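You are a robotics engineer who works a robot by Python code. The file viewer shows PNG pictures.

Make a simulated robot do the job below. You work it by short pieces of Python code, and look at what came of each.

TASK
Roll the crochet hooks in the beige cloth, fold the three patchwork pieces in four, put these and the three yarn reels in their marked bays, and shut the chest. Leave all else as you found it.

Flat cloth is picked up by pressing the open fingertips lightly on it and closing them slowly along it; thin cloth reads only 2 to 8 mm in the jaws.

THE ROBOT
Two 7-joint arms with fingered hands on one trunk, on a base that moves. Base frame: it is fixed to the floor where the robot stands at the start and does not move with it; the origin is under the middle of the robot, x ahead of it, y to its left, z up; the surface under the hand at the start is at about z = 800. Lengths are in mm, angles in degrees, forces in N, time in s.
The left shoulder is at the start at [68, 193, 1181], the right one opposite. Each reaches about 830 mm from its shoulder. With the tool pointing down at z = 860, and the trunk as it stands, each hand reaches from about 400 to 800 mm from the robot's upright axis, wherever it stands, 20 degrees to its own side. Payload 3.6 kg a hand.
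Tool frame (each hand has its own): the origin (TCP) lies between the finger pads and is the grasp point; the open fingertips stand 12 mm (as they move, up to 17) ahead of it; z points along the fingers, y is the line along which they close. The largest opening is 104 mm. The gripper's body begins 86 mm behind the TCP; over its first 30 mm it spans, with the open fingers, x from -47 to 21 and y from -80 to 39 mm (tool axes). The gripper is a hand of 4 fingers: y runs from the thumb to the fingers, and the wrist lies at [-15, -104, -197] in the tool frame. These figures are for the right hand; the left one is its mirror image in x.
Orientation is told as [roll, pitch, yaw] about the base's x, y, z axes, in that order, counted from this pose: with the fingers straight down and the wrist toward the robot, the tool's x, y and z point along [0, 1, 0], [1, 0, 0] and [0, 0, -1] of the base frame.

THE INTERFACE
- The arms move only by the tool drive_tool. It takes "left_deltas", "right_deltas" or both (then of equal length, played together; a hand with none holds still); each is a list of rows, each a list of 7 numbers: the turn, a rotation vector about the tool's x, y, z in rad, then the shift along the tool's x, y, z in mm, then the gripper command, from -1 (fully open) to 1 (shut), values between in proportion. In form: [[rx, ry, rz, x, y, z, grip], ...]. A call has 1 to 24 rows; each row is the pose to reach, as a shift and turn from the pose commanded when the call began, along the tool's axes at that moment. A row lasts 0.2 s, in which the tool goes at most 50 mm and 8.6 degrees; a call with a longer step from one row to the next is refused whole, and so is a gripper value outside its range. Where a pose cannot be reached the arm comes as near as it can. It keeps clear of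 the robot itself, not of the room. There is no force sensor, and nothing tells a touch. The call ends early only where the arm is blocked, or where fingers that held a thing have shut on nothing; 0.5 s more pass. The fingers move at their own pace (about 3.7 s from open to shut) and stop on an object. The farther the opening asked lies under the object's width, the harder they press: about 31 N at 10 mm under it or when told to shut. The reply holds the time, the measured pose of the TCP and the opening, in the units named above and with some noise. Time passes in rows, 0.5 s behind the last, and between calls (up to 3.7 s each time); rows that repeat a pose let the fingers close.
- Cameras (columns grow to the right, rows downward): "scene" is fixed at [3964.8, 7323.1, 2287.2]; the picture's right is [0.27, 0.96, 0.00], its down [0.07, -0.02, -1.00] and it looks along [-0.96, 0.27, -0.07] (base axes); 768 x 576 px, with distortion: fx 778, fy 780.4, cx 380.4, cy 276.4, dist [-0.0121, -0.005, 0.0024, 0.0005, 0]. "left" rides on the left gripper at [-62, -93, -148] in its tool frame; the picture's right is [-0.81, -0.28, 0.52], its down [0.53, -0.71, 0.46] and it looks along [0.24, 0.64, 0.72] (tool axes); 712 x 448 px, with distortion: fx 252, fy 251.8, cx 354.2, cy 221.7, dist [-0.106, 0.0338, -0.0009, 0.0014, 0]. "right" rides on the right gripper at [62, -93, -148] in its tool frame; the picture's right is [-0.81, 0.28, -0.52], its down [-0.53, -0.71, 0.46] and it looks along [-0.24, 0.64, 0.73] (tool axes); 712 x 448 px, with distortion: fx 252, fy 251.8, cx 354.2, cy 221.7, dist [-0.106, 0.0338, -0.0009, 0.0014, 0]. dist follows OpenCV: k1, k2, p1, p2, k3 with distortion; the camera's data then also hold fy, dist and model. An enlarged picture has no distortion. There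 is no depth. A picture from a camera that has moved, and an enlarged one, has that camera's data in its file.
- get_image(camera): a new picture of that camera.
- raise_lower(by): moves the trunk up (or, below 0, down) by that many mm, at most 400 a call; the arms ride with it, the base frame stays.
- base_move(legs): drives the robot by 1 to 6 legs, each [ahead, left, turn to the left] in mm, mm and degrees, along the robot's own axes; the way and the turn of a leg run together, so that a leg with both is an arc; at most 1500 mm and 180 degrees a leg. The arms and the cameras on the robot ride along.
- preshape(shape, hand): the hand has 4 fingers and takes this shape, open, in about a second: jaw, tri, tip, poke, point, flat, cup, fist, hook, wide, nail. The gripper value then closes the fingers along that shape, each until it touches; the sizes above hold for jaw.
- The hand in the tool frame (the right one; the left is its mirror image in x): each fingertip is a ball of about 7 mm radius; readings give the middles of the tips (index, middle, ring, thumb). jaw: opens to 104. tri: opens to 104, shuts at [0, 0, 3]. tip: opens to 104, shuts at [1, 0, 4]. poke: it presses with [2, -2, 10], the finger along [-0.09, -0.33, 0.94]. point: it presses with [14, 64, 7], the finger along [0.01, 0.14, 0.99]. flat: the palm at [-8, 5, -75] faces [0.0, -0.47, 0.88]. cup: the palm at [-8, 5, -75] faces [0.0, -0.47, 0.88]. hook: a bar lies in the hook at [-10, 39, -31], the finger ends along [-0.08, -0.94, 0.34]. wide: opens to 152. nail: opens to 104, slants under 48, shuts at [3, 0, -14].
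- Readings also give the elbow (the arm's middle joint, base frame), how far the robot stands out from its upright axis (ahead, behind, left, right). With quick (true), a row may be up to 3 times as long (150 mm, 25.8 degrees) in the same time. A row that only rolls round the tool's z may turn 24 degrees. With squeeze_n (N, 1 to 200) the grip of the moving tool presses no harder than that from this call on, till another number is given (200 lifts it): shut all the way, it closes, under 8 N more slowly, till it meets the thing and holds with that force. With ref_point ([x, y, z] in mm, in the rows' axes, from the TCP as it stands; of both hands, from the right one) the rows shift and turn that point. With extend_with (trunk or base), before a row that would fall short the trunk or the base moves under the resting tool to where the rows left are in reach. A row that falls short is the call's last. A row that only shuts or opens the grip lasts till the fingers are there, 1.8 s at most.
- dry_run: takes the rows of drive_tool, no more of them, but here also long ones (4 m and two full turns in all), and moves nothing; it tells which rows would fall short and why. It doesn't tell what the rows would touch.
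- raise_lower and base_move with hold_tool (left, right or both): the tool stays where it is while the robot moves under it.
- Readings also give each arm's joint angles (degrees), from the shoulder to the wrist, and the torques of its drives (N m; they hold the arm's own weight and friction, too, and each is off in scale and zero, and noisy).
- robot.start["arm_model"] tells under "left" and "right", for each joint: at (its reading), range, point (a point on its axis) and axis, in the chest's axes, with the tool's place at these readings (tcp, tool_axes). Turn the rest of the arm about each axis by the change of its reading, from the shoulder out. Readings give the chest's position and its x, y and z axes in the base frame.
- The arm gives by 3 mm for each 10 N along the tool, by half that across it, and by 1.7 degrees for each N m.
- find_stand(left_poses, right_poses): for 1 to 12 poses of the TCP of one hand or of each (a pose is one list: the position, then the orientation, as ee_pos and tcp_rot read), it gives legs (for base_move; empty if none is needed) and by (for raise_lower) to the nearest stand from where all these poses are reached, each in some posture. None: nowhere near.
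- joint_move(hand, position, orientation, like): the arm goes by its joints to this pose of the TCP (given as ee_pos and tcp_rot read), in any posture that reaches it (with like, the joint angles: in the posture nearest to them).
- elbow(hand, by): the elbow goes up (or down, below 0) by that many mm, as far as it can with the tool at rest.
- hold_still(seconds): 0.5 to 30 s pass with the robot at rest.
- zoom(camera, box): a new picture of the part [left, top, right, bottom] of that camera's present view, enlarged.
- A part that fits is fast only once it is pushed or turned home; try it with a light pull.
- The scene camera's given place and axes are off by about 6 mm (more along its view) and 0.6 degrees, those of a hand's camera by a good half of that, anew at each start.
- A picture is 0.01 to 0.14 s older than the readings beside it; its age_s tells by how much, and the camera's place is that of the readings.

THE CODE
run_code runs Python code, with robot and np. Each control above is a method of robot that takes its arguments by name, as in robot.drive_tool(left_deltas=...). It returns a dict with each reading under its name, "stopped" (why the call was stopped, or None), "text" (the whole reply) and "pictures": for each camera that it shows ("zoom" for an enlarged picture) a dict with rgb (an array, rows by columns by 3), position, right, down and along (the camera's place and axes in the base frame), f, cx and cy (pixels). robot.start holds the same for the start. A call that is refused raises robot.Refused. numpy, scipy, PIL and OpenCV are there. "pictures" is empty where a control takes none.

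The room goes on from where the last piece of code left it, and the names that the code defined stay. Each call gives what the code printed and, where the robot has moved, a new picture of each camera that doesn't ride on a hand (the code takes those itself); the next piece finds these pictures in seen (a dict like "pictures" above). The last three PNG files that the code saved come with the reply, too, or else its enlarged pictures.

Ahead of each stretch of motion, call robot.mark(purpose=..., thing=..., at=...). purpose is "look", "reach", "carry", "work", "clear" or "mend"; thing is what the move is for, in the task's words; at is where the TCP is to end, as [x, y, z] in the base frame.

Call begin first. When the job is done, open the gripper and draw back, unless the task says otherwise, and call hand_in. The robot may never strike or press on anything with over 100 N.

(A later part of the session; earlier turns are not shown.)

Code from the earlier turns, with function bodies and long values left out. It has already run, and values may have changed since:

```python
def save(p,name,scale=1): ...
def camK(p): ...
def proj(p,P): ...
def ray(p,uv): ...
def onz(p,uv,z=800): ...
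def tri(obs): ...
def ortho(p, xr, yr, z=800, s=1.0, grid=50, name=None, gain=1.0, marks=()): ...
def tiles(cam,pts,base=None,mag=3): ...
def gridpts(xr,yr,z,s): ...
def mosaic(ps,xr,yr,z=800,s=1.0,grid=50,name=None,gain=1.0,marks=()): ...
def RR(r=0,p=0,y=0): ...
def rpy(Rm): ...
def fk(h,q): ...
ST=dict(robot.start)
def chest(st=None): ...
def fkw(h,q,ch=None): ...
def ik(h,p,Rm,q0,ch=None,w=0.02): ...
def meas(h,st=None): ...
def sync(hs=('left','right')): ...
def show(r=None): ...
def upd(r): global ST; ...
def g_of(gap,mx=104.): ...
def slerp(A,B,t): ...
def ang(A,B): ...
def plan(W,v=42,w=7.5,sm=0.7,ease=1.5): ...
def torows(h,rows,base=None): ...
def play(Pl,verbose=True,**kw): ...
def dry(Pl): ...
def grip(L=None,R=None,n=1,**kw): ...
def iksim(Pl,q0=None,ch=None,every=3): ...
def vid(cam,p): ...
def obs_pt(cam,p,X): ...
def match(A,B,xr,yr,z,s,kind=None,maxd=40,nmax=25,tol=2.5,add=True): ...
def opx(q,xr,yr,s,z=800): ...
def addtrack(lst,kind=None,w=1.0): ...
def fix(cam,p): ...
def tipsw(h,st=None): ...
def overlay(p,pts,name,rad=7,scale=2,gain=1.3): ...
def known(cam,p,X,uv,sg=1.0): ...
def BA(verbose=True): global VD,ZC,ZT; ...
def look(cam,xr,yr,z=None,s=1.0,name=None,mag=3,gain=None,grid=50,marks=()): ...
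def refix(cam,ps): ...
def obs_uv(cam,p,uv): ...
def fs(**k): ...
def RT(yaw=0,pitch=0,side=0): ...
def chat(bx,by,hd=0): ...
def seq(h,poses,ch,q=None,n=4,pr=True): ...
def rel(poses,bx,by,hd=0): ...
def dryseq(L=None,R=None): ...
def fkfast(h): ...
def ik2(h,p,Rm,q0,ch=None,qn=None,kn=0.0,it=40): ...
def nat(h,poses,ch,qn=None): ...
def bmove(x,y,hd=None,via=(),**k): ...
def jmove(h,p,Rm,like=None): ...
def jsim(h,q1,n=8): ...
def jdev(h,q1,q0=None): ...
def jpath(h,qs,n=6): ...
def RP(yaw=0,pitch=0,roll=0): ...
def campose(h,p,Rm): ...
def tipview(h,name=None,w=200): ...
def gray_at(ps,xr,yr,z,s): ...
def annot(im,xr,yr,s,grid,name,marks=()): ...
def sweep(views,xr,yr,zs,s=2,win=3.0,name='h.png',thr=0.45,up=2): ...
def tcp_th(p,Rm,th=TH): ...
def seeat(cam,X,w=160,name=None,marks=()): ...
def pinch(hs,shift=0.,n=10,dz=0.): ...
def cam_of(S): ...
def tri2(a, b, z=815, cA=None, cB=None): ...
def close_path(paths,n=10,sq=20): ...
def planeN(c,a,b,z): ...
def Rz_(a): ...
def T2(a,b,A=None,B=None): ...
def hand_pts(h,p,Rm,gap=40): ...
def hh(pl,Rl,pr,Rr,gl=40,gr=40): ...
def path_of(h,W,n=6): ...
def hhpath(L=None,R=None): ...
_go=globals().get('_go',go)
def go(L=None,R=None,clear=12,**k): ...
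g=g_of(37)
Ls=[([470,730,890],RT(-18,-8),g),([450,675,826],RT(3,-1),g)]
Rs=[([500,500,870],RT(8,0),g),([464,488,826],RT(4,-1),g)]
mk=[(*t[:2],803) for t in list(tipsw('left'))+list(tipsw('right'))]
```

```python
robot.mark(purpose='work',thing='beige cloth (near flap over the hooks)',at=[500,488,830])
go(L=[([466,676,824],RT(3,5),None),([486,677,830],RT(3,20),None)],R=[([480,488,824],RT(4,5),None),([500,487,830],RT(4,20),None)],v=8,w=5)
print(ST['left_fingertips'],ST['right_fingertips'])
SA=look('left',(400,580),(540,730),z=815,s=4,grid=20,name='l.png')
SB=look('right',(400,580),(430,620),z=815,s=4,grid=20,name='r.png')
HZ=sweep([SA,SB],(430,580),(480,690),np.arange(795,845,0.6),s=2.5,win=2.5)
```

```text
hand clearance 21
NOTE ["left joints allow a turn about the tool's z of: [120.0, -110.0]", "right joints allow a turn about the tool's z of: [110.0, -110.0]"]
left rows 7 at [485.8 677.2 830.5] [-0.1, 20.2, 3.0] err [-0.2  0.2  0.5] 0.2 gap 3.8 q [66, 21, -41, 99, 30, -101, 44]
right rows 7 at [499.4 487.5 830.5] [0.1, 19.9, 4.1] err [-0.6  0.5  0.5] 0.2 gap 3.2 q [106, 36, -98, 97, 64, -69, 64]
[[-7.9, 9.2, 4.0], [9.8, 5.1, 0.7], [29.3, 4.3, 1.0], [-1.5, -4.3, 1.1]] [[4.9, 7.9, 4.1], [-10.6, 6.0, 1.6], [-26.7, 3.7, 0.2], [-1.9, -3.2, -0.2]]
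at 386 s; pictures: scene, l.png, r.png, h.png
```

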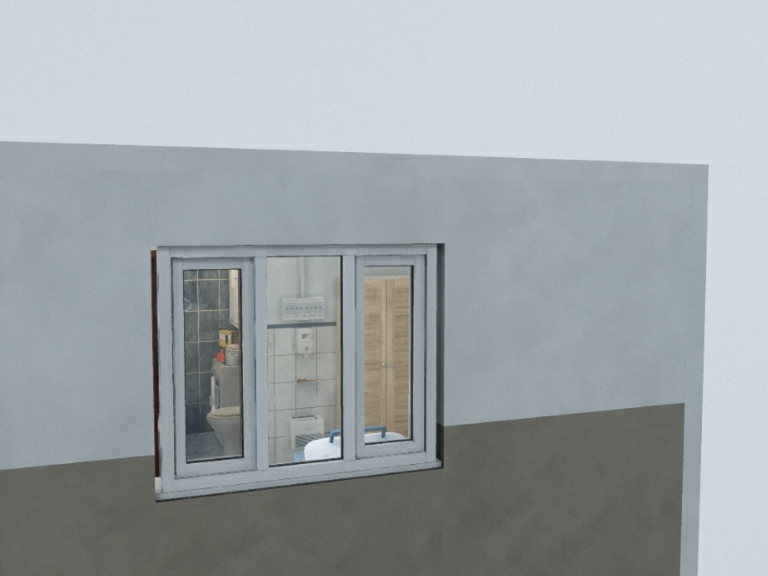

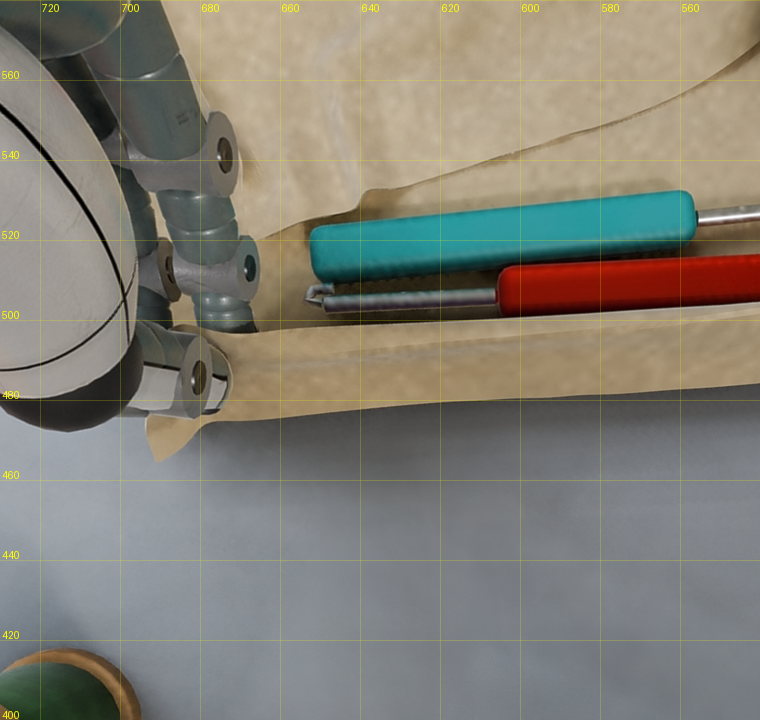

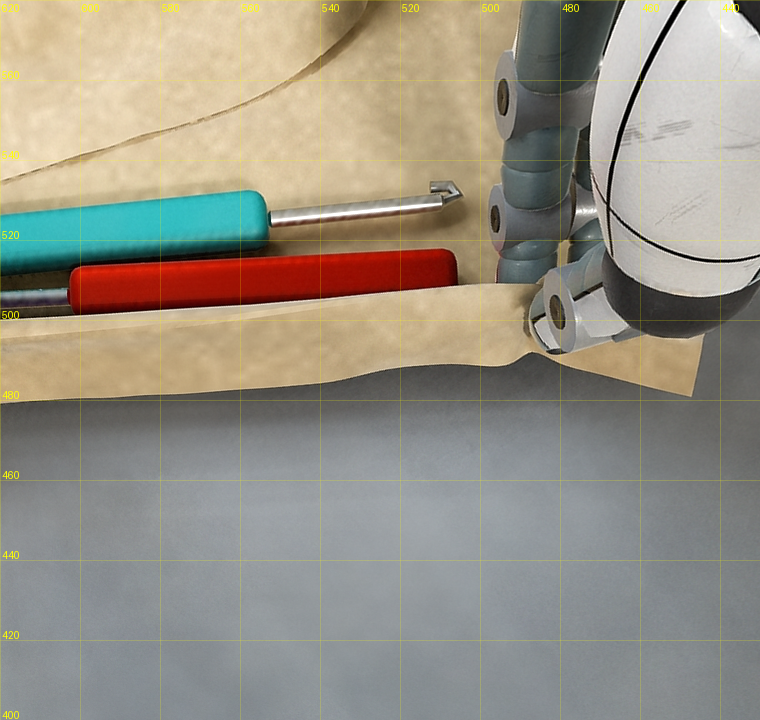

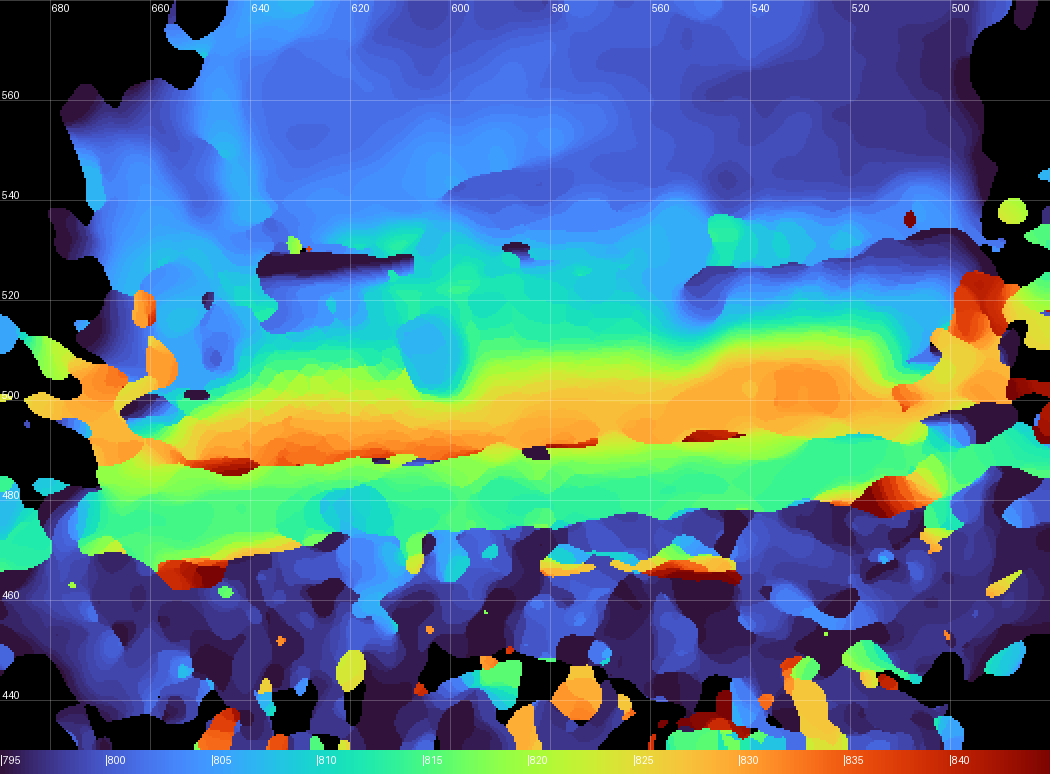

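```python
go(L=[([492,678,830],RT(3,28),None)],R=[([506,486,830],RT(4,28),None)],v=5,w=4)
grip(L=g_of(34),R=g_of(34),n=3)
print(tipsw('left').round(1),tipsw('right').round(1))
SA=look('left',(400,580),(540,730),z=815,s=4,grid=20,name='l.png')
SB=look('right',(400,580),(430,620),z=815,s=4,grid=20,name='r.png')
HZ=sweep([SA,SB],(430,580),(480,690),np.arange(795,845,0.6),s=2.5,win=2.5)
```

```text
hand clearance 23
NOTE ["left joints allow a turn about the tool's z of: [100.0, -90.0]", "right joints allow a turn about the tool's z of: [90.0, -90.0]"]
left rows 4 at [492.1 678.4 830.3] [0.1, 27.9, 3.1] err [0.1 0.4 0.3] 0.1 gap 3.8 q [70, 18, -40, 89, 35, -104, 41]
right rows 4 at [505.8 486.9 830.6] [0.1, 27.9, 4.2] err [-0.2  0.9  0.6] 0.2 gap 3.0 q [106, 32, -96, 87, 74, -72, 55]
NOTE ["left joints allow a turn about the tool's z of: [100.0, -90.0]", "right joints allow a turn about the tool's z of: [90.0, -90.0]"]
left rows 3 at [491.9 678.  830.3] [0.1, 27.8, 3.1] err [-0.1  0.   0.3] 0.2 gap 33.5 q [70, 18, -40, 89, 34, -104, 41]
right rows 3 at [505.8 485.7 830.5] [0.0, 27.9, 4.1] err [-0.2 -0.3  0.5] 0.1 gap 33.5 q [106, 32, -96, 87, 74, -72, 55]
[[511.9 673.9 814.6]
 [510.5 690.9 815. ]
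 [510.8 706.4 818.5]
 [468.3 677.6 839.1]] [[525.1 492.8 815.5]
 [526.2 476.5 816.1]
 [530.5 460.4 818.3]
 [482.4 483.7 839.2]]
at 390 s; pictures: scene, l.png, r.png, h.png
```

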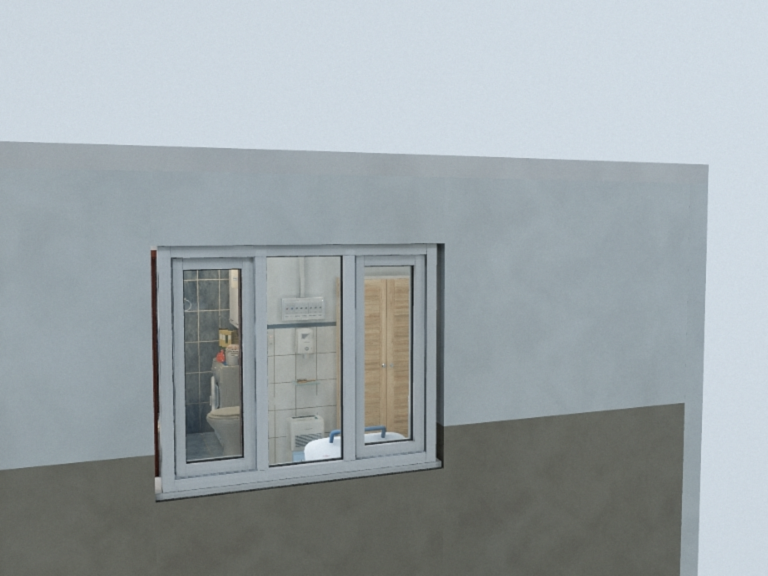

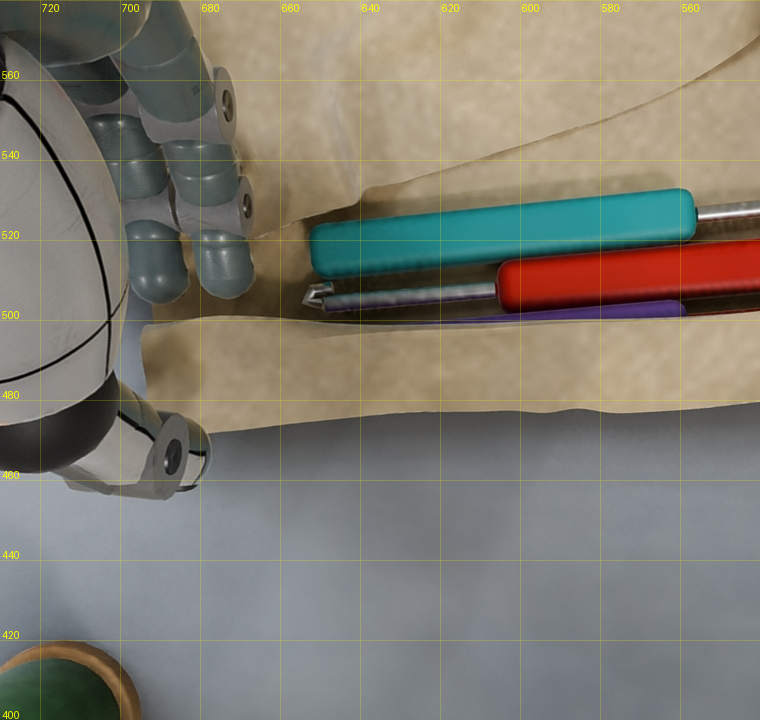

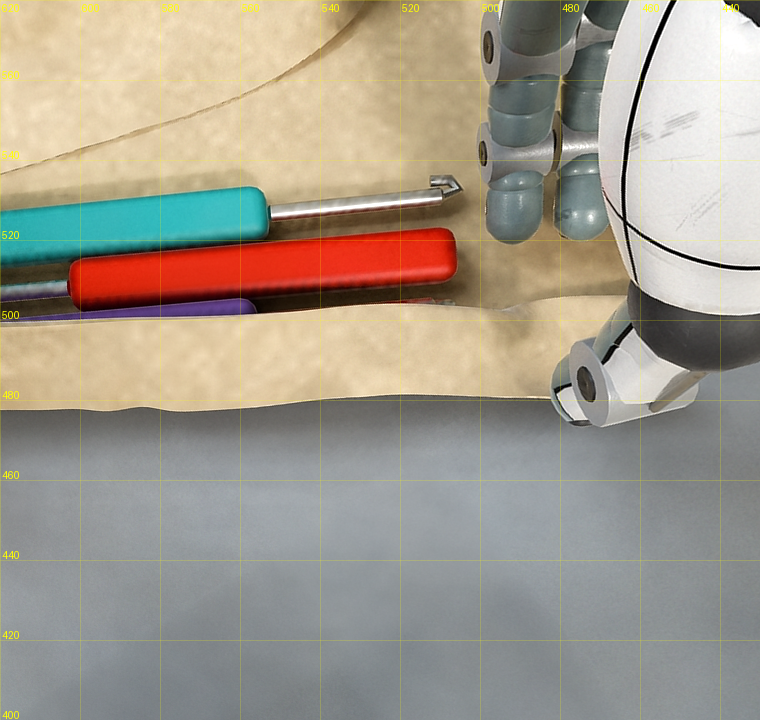

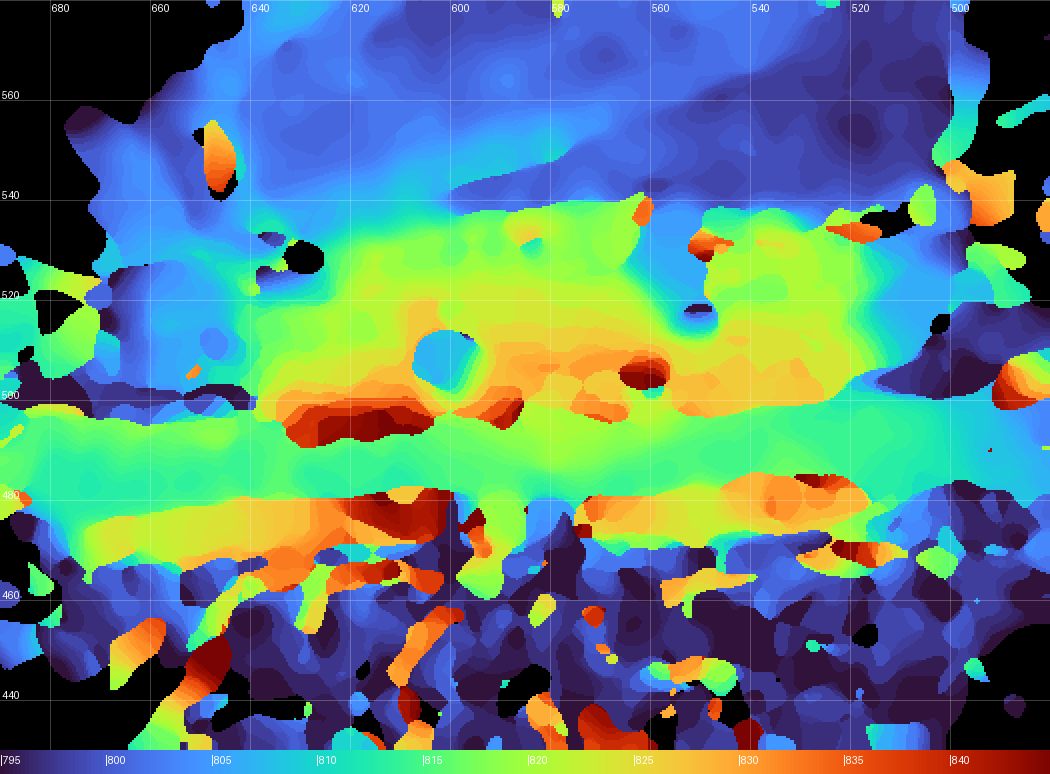

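```python
import inspect
show()
```

```text
t 390.1 stopped None base [-18.2, 579.2, 1.1] chest [32.9, 580.6, 1186.9] bow 27.4
  left [491.9, 678.0, 830.3] [0.1, 27.8, 3.1] gap 33.5 jaw q [70.0, 18.1, -40.4, 89.4, 34.5, -104.4, 41.2] elb [267.0, 856.0, 970.0]
  right [505.8, 485.7, 830.5] [0.0, 27.9, 4.1] gap 33.5 jaw q [106.4, 32.2, -96.5, 86.7, 73.7, -71.9, 54.9] elb [330.0, 252.0, 1122.0]
at 390 s; pictures: none, as the robot has not moved
```

```python
SA=look('left',(420,680),(430,740),z=815,s=3.5,grid=20,name='a.png')
SB=look('right',(420,680),(430,740),z=815,s=3.5,grid=20,name='b.png')
from PIL import Image
a=robot.get_image(camera='left')['pictures']['left']['rgb']; b=robot.get_image(camera='right')['pictures']['right']['rgb']
Image.fromarray(np.vstack([a,b])).resize((1068,1344)).save('c.png')
```

```text
at 390 s; pictures: a.png, b.png, c.png
```

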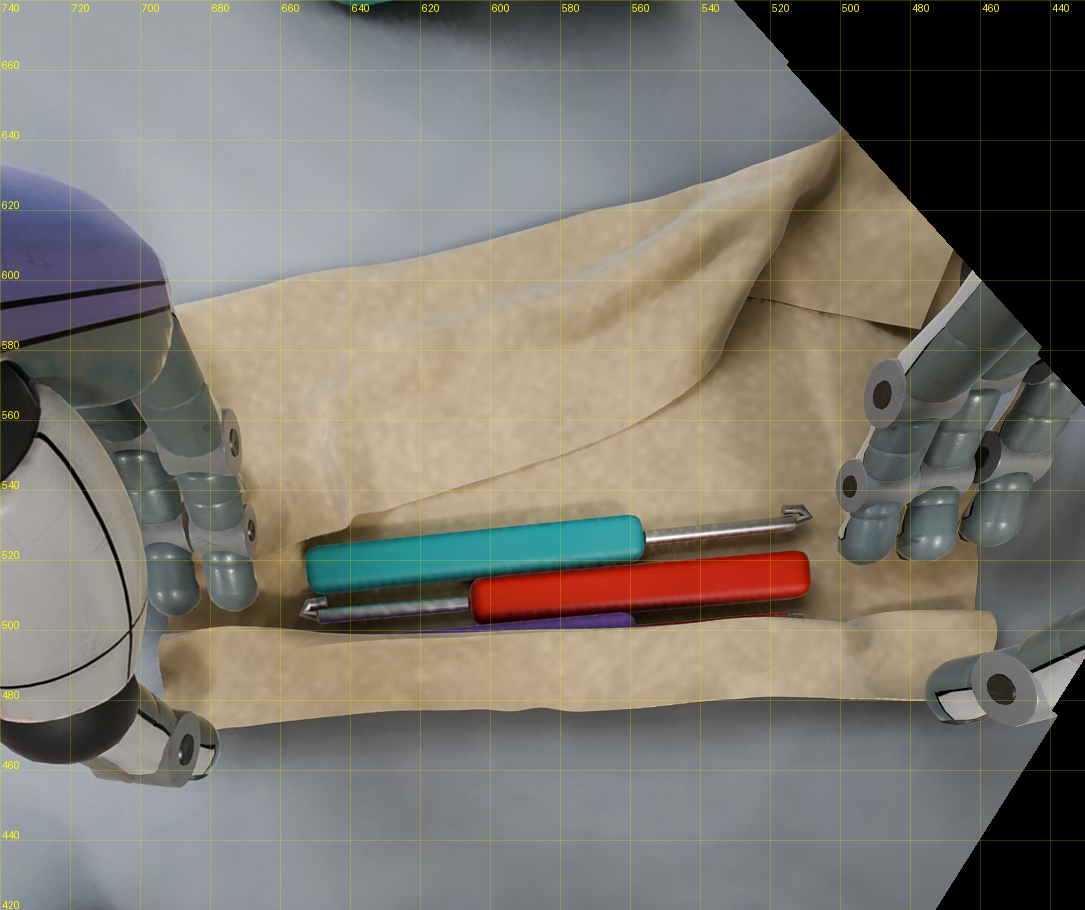

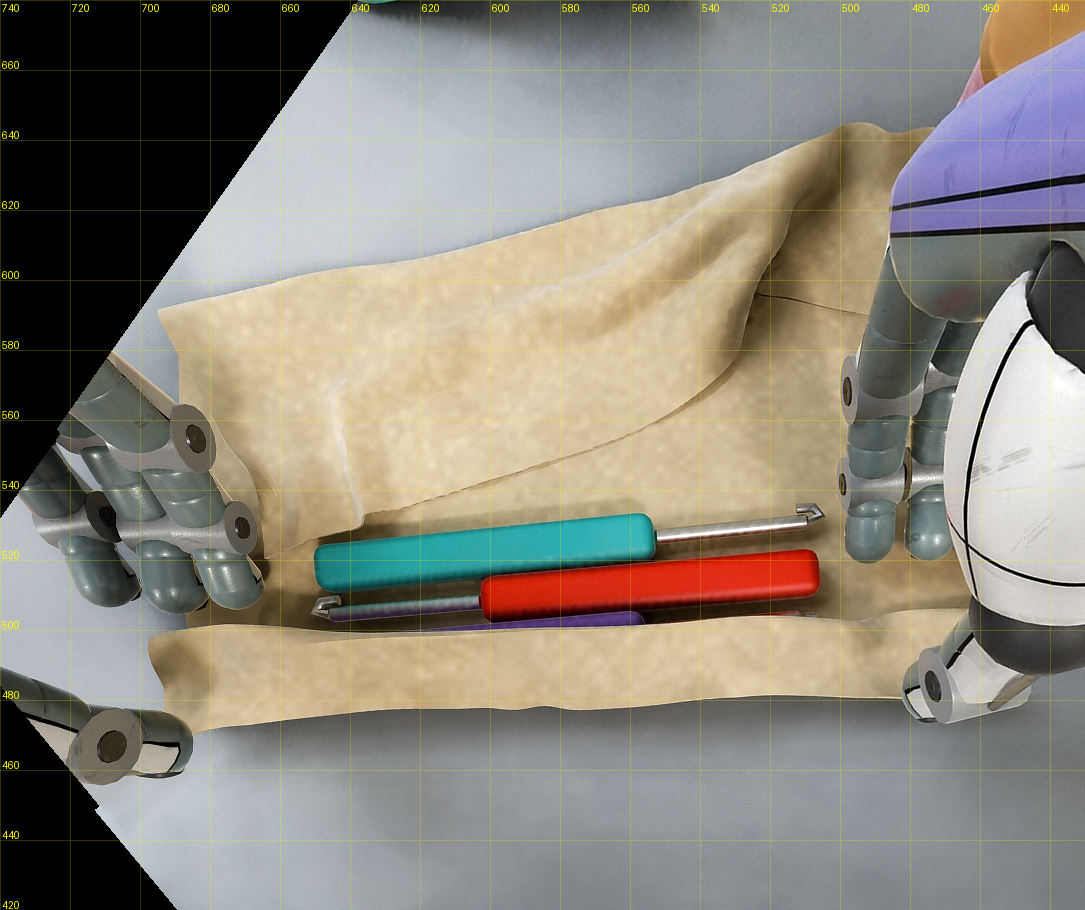

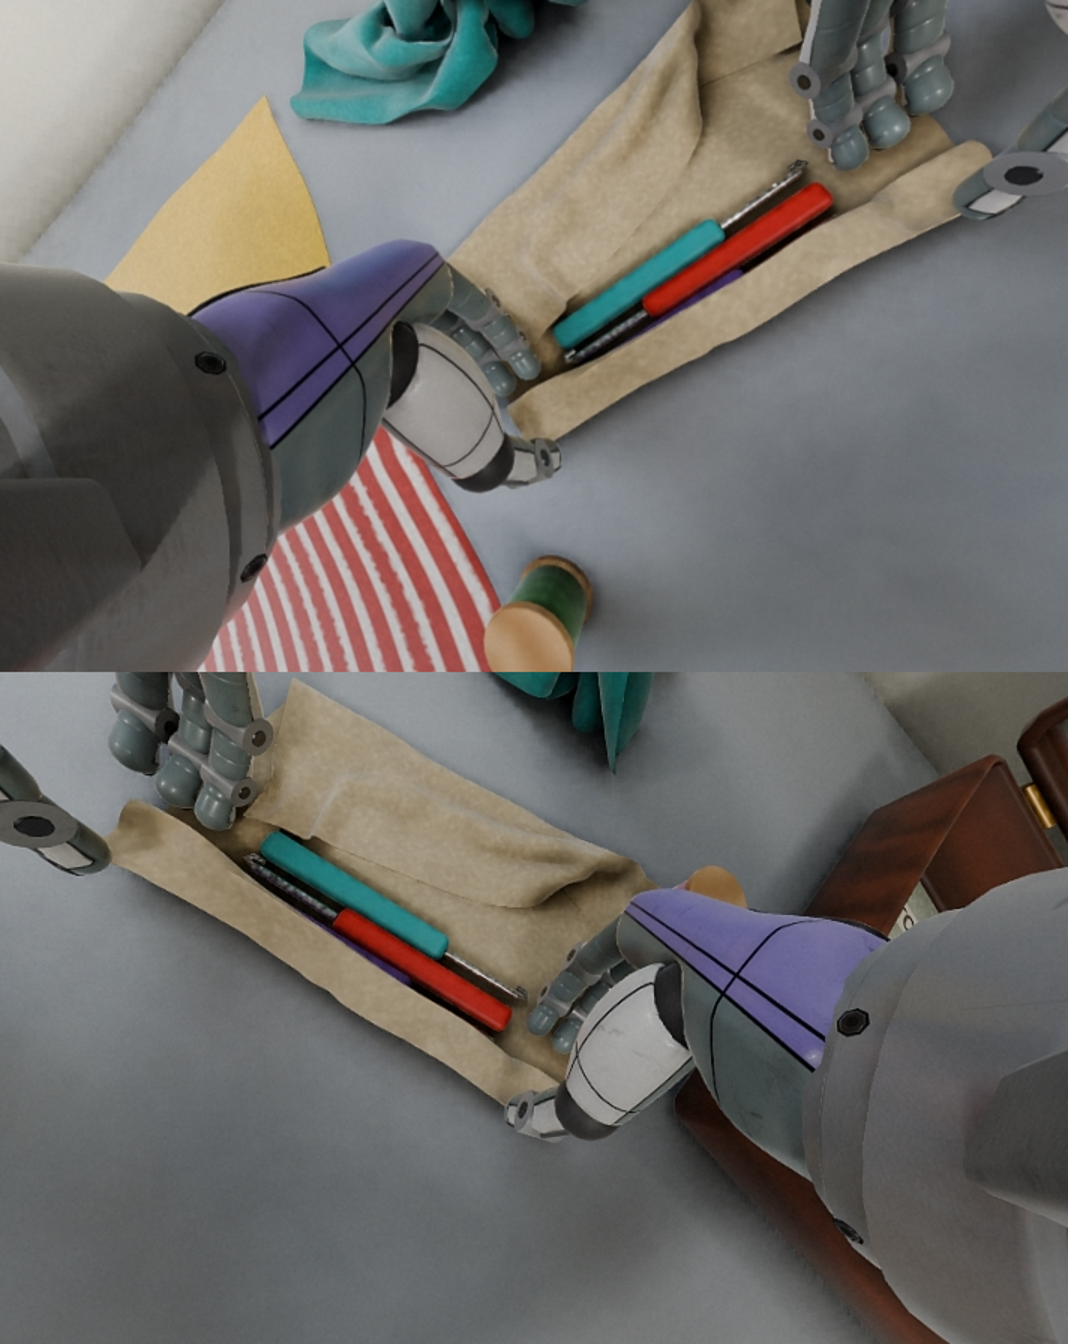

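```python
def THg(gap): return np.array([0,-(gap+15)/2,3.])
gp=48; g=g_of(gp); TH=THg(gp)
RL=RT(3,-26); RRr=RT(4,-26)
Lp=[((494,678,846),RT(3,16),g),(tcp_th((452,681,822),RL,TH),RL,g),(tcp_th((455,681,810.5),RL,TH),RL,g),(tcp_th((471,681,810.5),RL,TH),RL,g)]
Rp=[((507,486,846),RT(4,16),g),(tcp_th((460,484,822),RRr,TH),RRr,g),(tcp_th((463,484,810.5),RRr,TH),RRr,g),(tcp_th((479,484,810.5),RRr,TH),RRr,g)]
print(Lp[-1][0],Rp[-1][0])
go(L=Lp,R=Rp,test=True)
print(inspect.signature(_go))
```

```text
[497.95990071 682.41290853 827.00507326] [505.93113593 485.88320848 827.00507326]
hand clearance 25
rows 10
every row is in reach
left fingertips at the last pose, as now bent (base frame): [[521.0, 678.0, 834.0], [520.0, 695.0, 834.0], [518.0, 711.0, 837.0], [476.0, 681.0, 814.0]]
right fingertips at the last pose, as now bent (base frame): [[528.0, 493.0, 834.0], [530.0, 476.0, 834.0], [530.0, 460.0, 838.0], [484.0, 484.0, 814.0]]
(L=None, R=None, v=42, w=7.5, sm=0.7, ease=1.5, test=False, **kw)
at 390 s; pictures: scene
```

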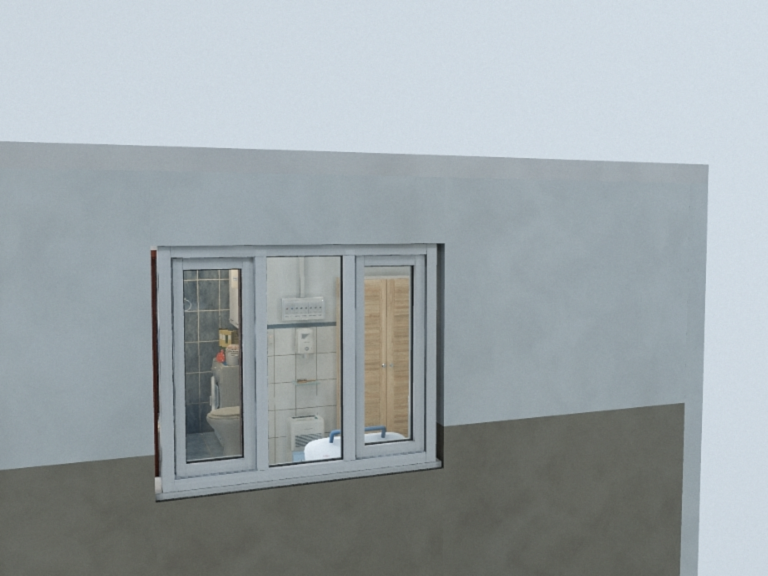

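```python
robot.mark(purpose='work',thing='beige cloth',at=[498,682,827])
go(L=Lp[:3],R=Rp[:3],v=20,w=6,sm=0.4)
print(tipsw('left'),tipsw('right'))
ZA=seeat('left',np.array([480,490,812]),w=150,name='a.png'); ZB=seeat('right',np.array([475,680,812]),w=150,name='b.png')
SA=look('left',(430,560),(440,720),z=815,s=4,grid=20,name='c.png')
```

```text
hand clearance 25
NOTE ["left joints allow a turn about the tool's z of: [300.0, -110.0]", "right joints allow a turn about the tool's z of: [80.0, -330.0]"]
left rows 12 at [481.1 682.  827.4] [0.0, -25.8, 3.1] err [-0.9 -0.4  0.4] 0.2 gap 48.1 q [44, 33, -52, 121, -22, -73, 66]
right rows 12 at [489.4 485.9 827.4] [0.0, -26.2, 4.1] err [-0.5  0.   0.4] 0.2 gap 45.9 q [90, 45, -106, 122, -12, -75, 102]
[[510.86012087 678.20383697 836.89022403]
 [510.99775472 694.83561783 837.50253323]
 [508.92421546 711.44779237 840.15698078]
 [453.91852157 681.72966232 810.05139349]] [[518.69909204 494.6171192  837.1828952 ]
 [519.80933188 477.85359702 836.91514235]
 [519.34132342 460.9769446  840.99553093]
 [461.96135906 484.43445665 811.20669379]]
at 393 s; pictures: scene, a.png, b.png, c.png
```

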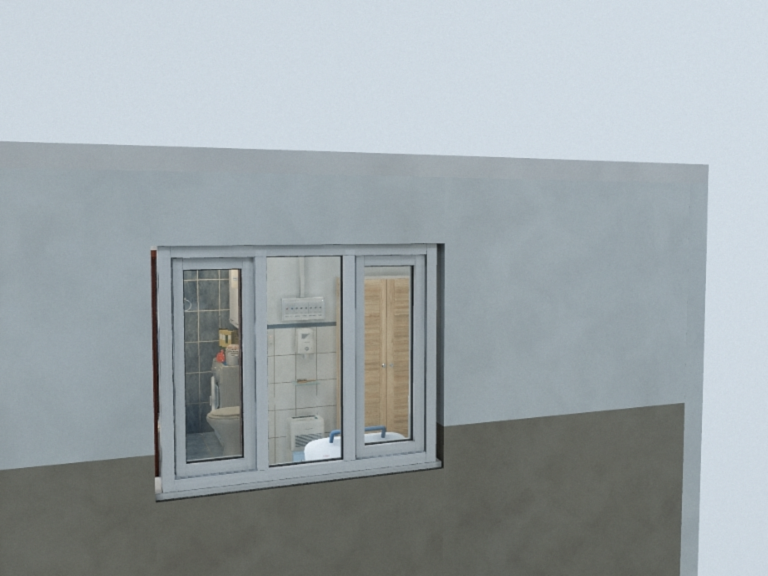

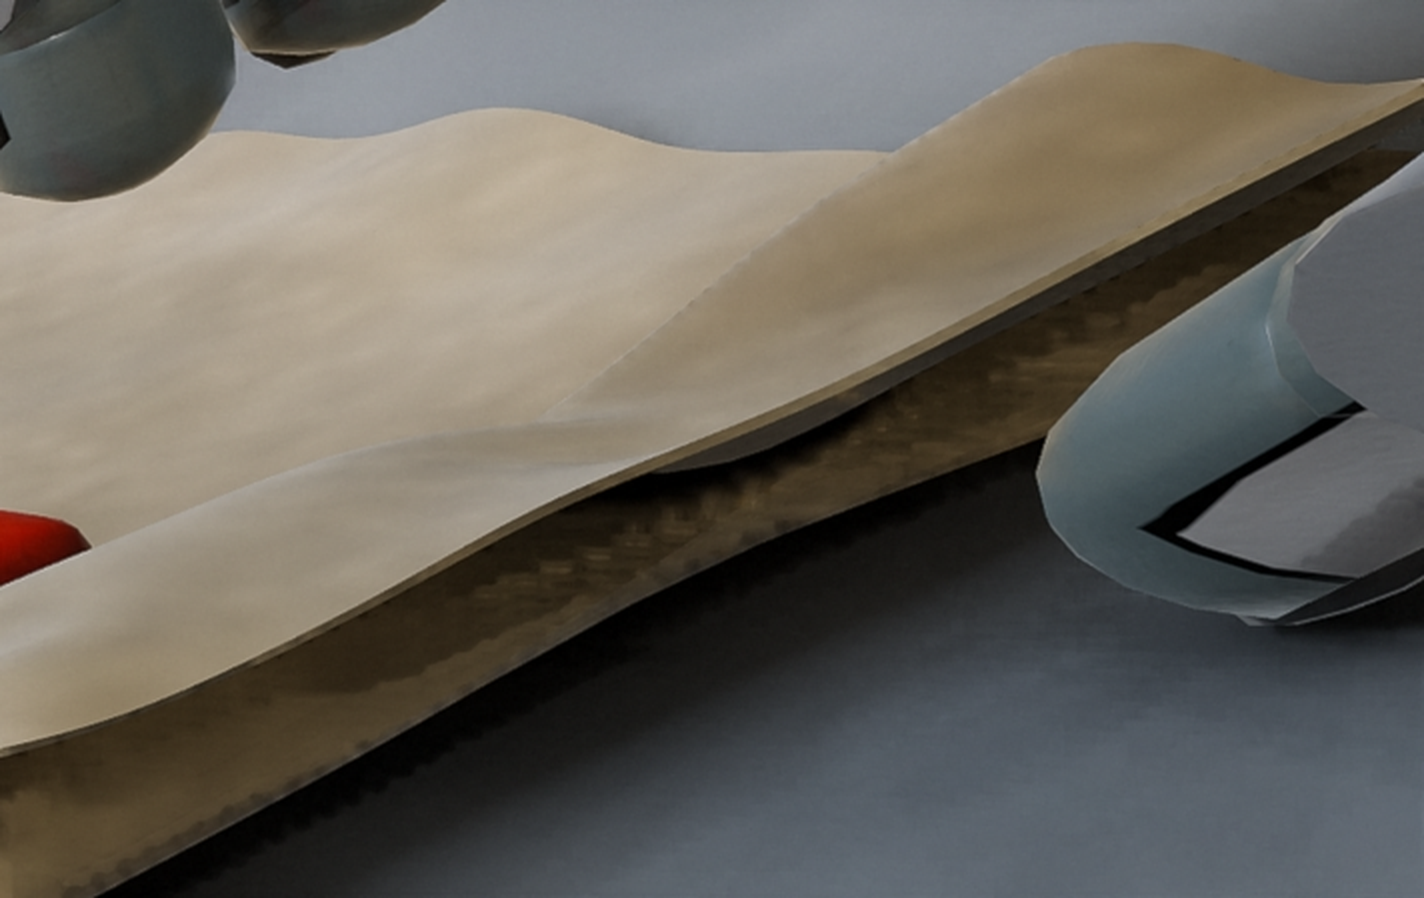

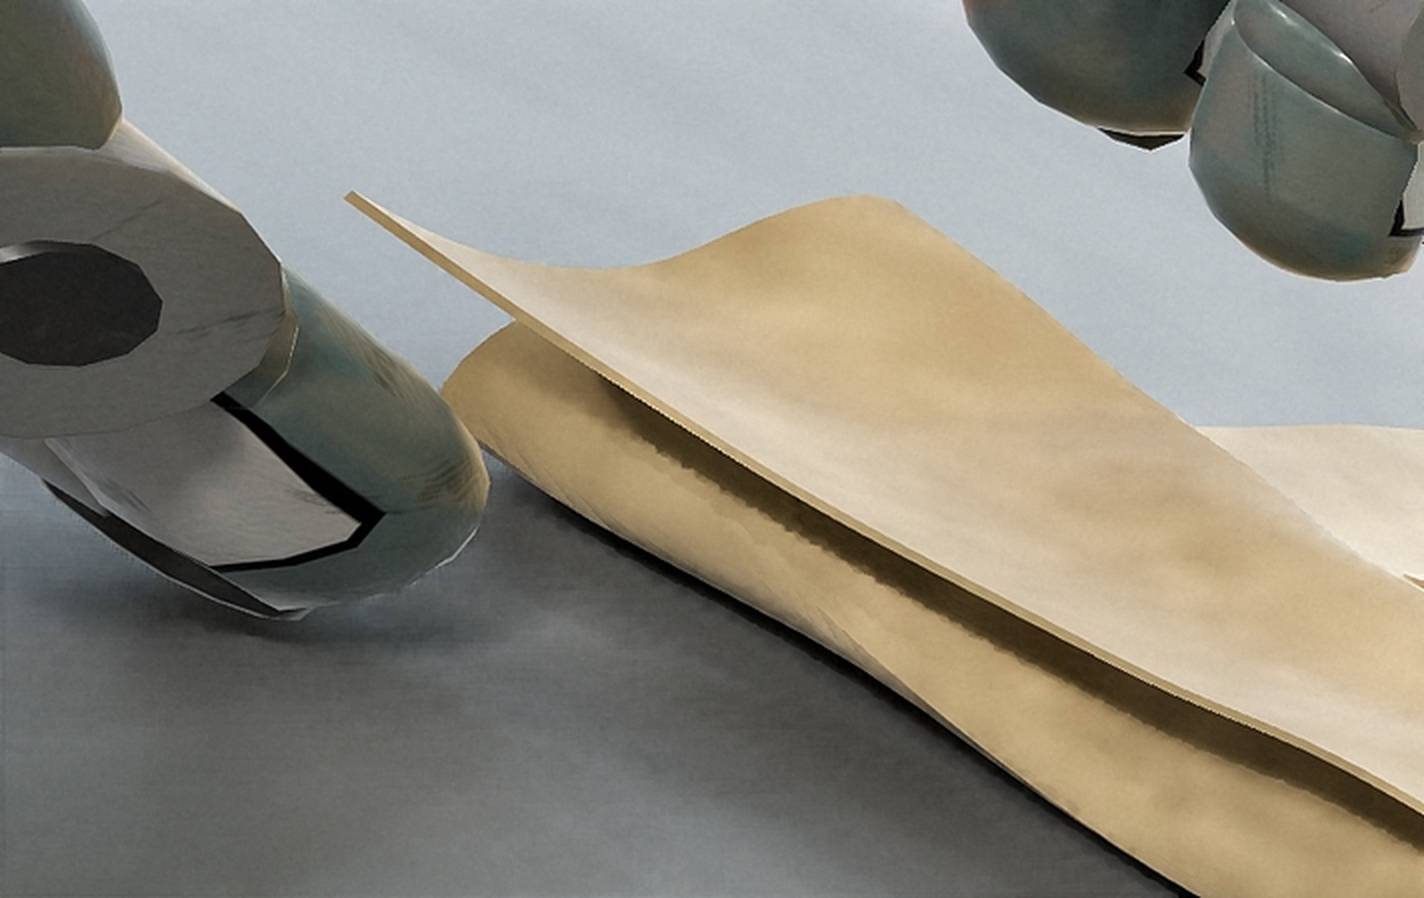

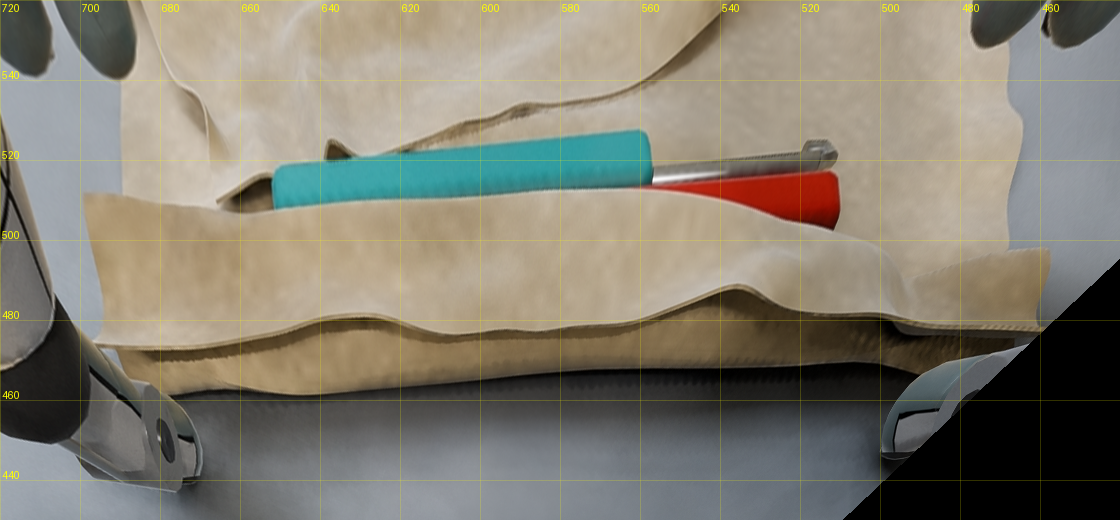

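```python
go(L=[(tcp_th((474,681,810.2),RL,TH),RL,g)],R=[(tcp_th((481,482,809.2),RRr,TH),RRr,g)],v=5,ease=0.5)
ZA=seeat('left',np.array([485,490,812]),w=170,name='a.png'); ZB=seeat('right',np.array([480,680,812]),w=170,name='b.png')
SA=look('left',(430,560),(440,720),z=815,s=4,grid=20,name='c.png')
```

```text
NOTE ["left joints allow a turn about the tool's z of: [300.0, -110.0]", "right joints allow a turn about the tool's z of: [90.0, -330.0]"]
left rows 5 at [500.7 682.8 827. ] [0.0, -25.8, 3.2] err [-0.3  0.4  0.3] 0.3 gap 48.1 q [47, 32, -53, 118, -20, -71, 66]
right rows 5 at [507.6 483.6 826.5] [0.0, -26.1, 4.1] err [-0.3 -0.3  0.8] 0.1 gap 46.2 q [91, 45, -105, 118, -11, -72, 102]
at 394 s; pictures: scene, a.png, b.png, c.png
```

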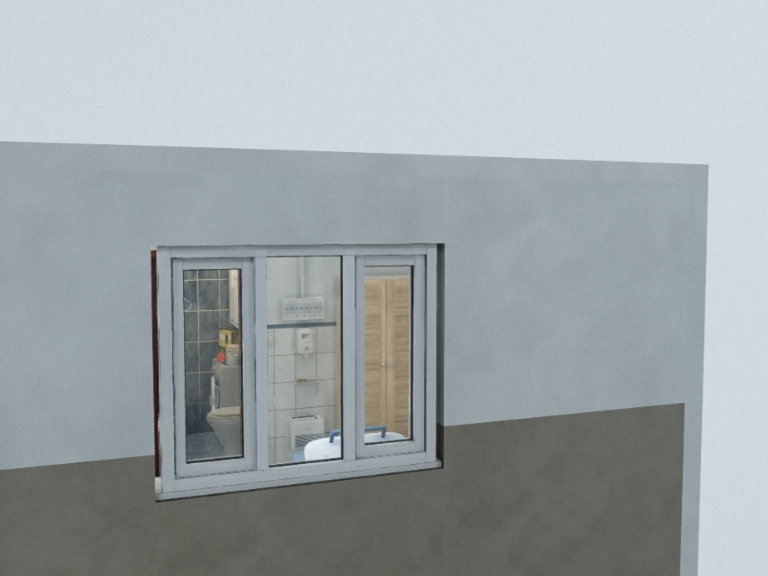

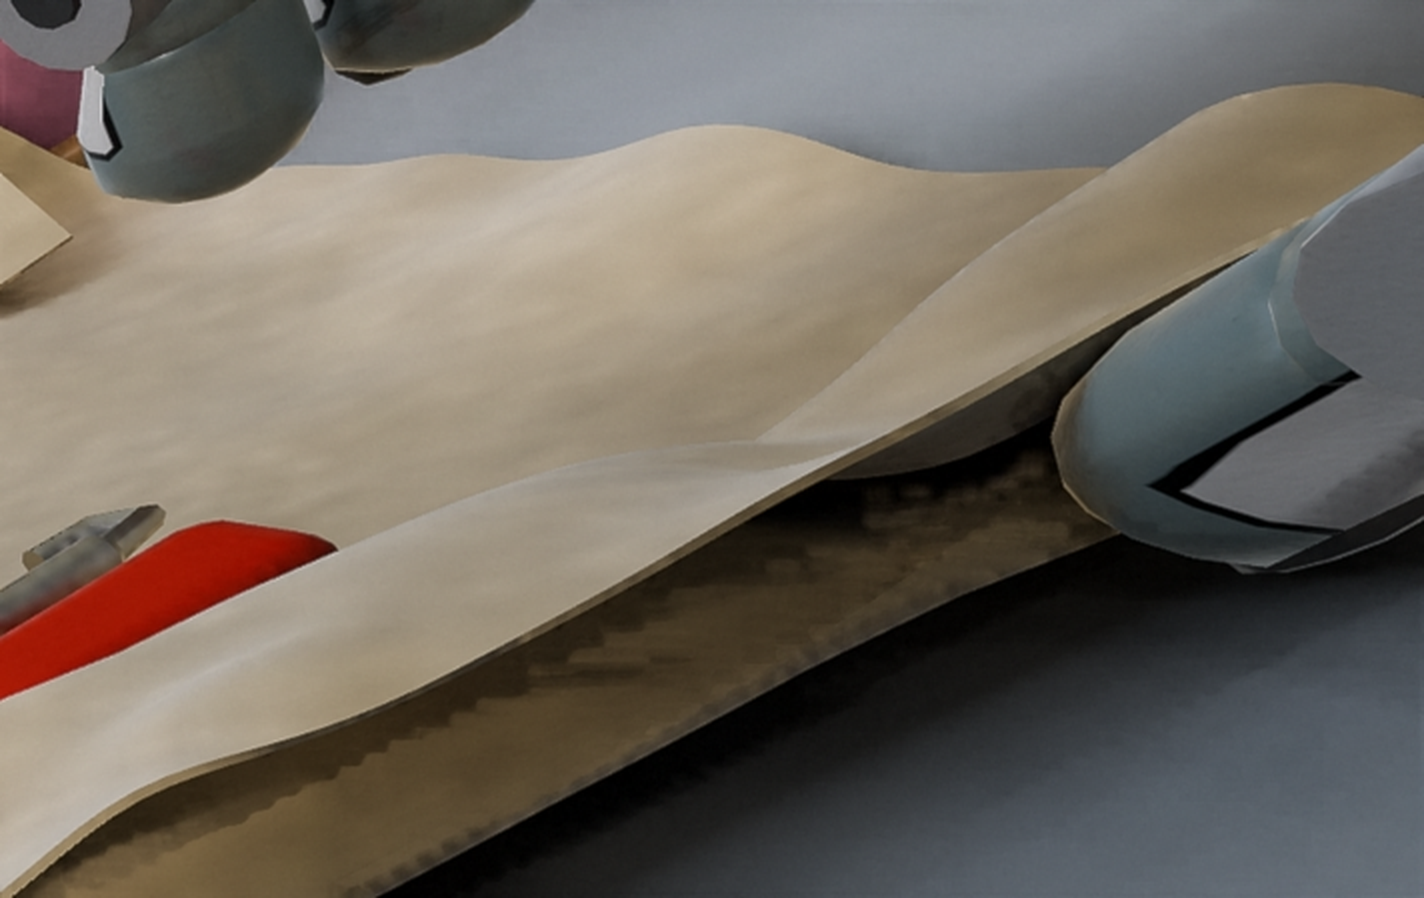

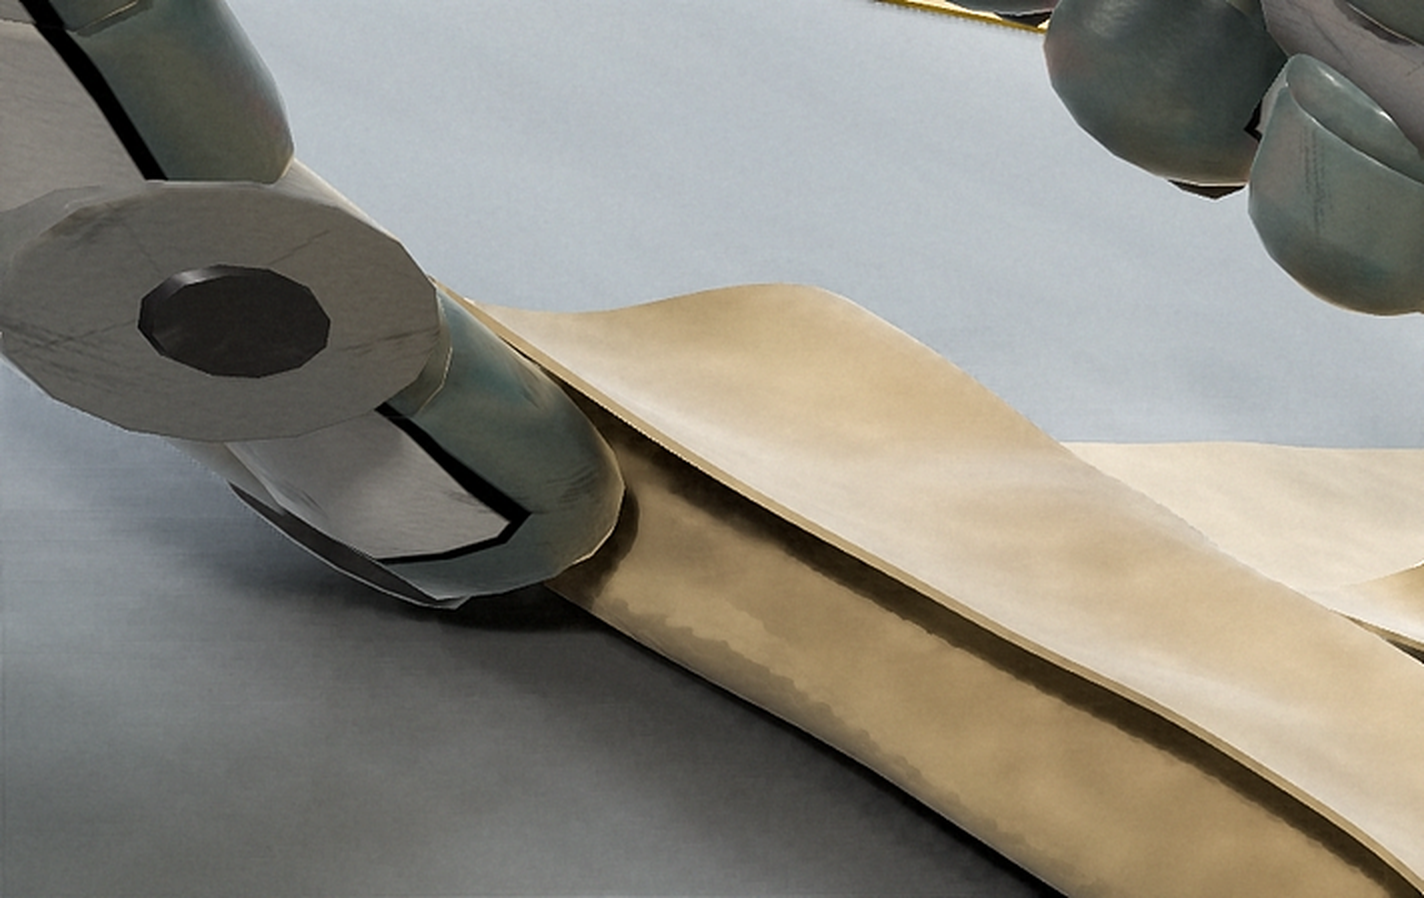

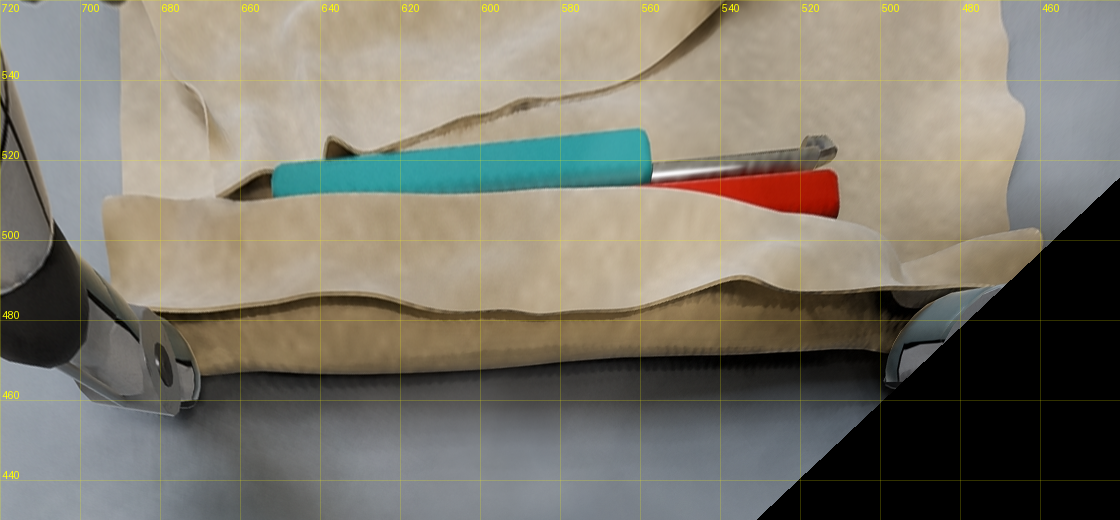

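```python
go(L=[(tcp_th((479,681,817),RL,TH),RL,g),(tcp_th((486,681,825),RL,TH),RL,g)],R=[(tcp_th((486,482,816),RRr,TH),RRr,g),(tcp_th((492,482,824),RRr,TH),RRr,g)],v=5,ease=0.5)
ZA=seeat('left',np.array([495,495,822]),w=170,name='a.png'); ZB=seeat('right',np.array([490,675,822]),w=170,name='b.png')
SA=look('left',(430,560),(440,720),z=820,s=4,grid=20,name='c.png')
```

```text
NOTE ["left joints allow a turn about the tool's z of: [290.0, -110.0]", "right joints allow a turn about the tool's z of: [90.0, -340.0]"]
left rows 5 at [511.9 682.  842. ] [0.0, -25.7, 3.2] err [-1.1 -0.4  0.5] 0.4 gap 48.1 q [50, 32, -52, 118, -17, -72, 64]
right rows 5 at [518.8 483.6 841.1] [0.0, -26.2, 4.1] err [-0.1 -0.3  0.6] 0.2 gap 47.8 q [94, 45, -104, 118, -8, -71, 101]
at 396 s; pictures: scene, a.png, b.png, c.png
```

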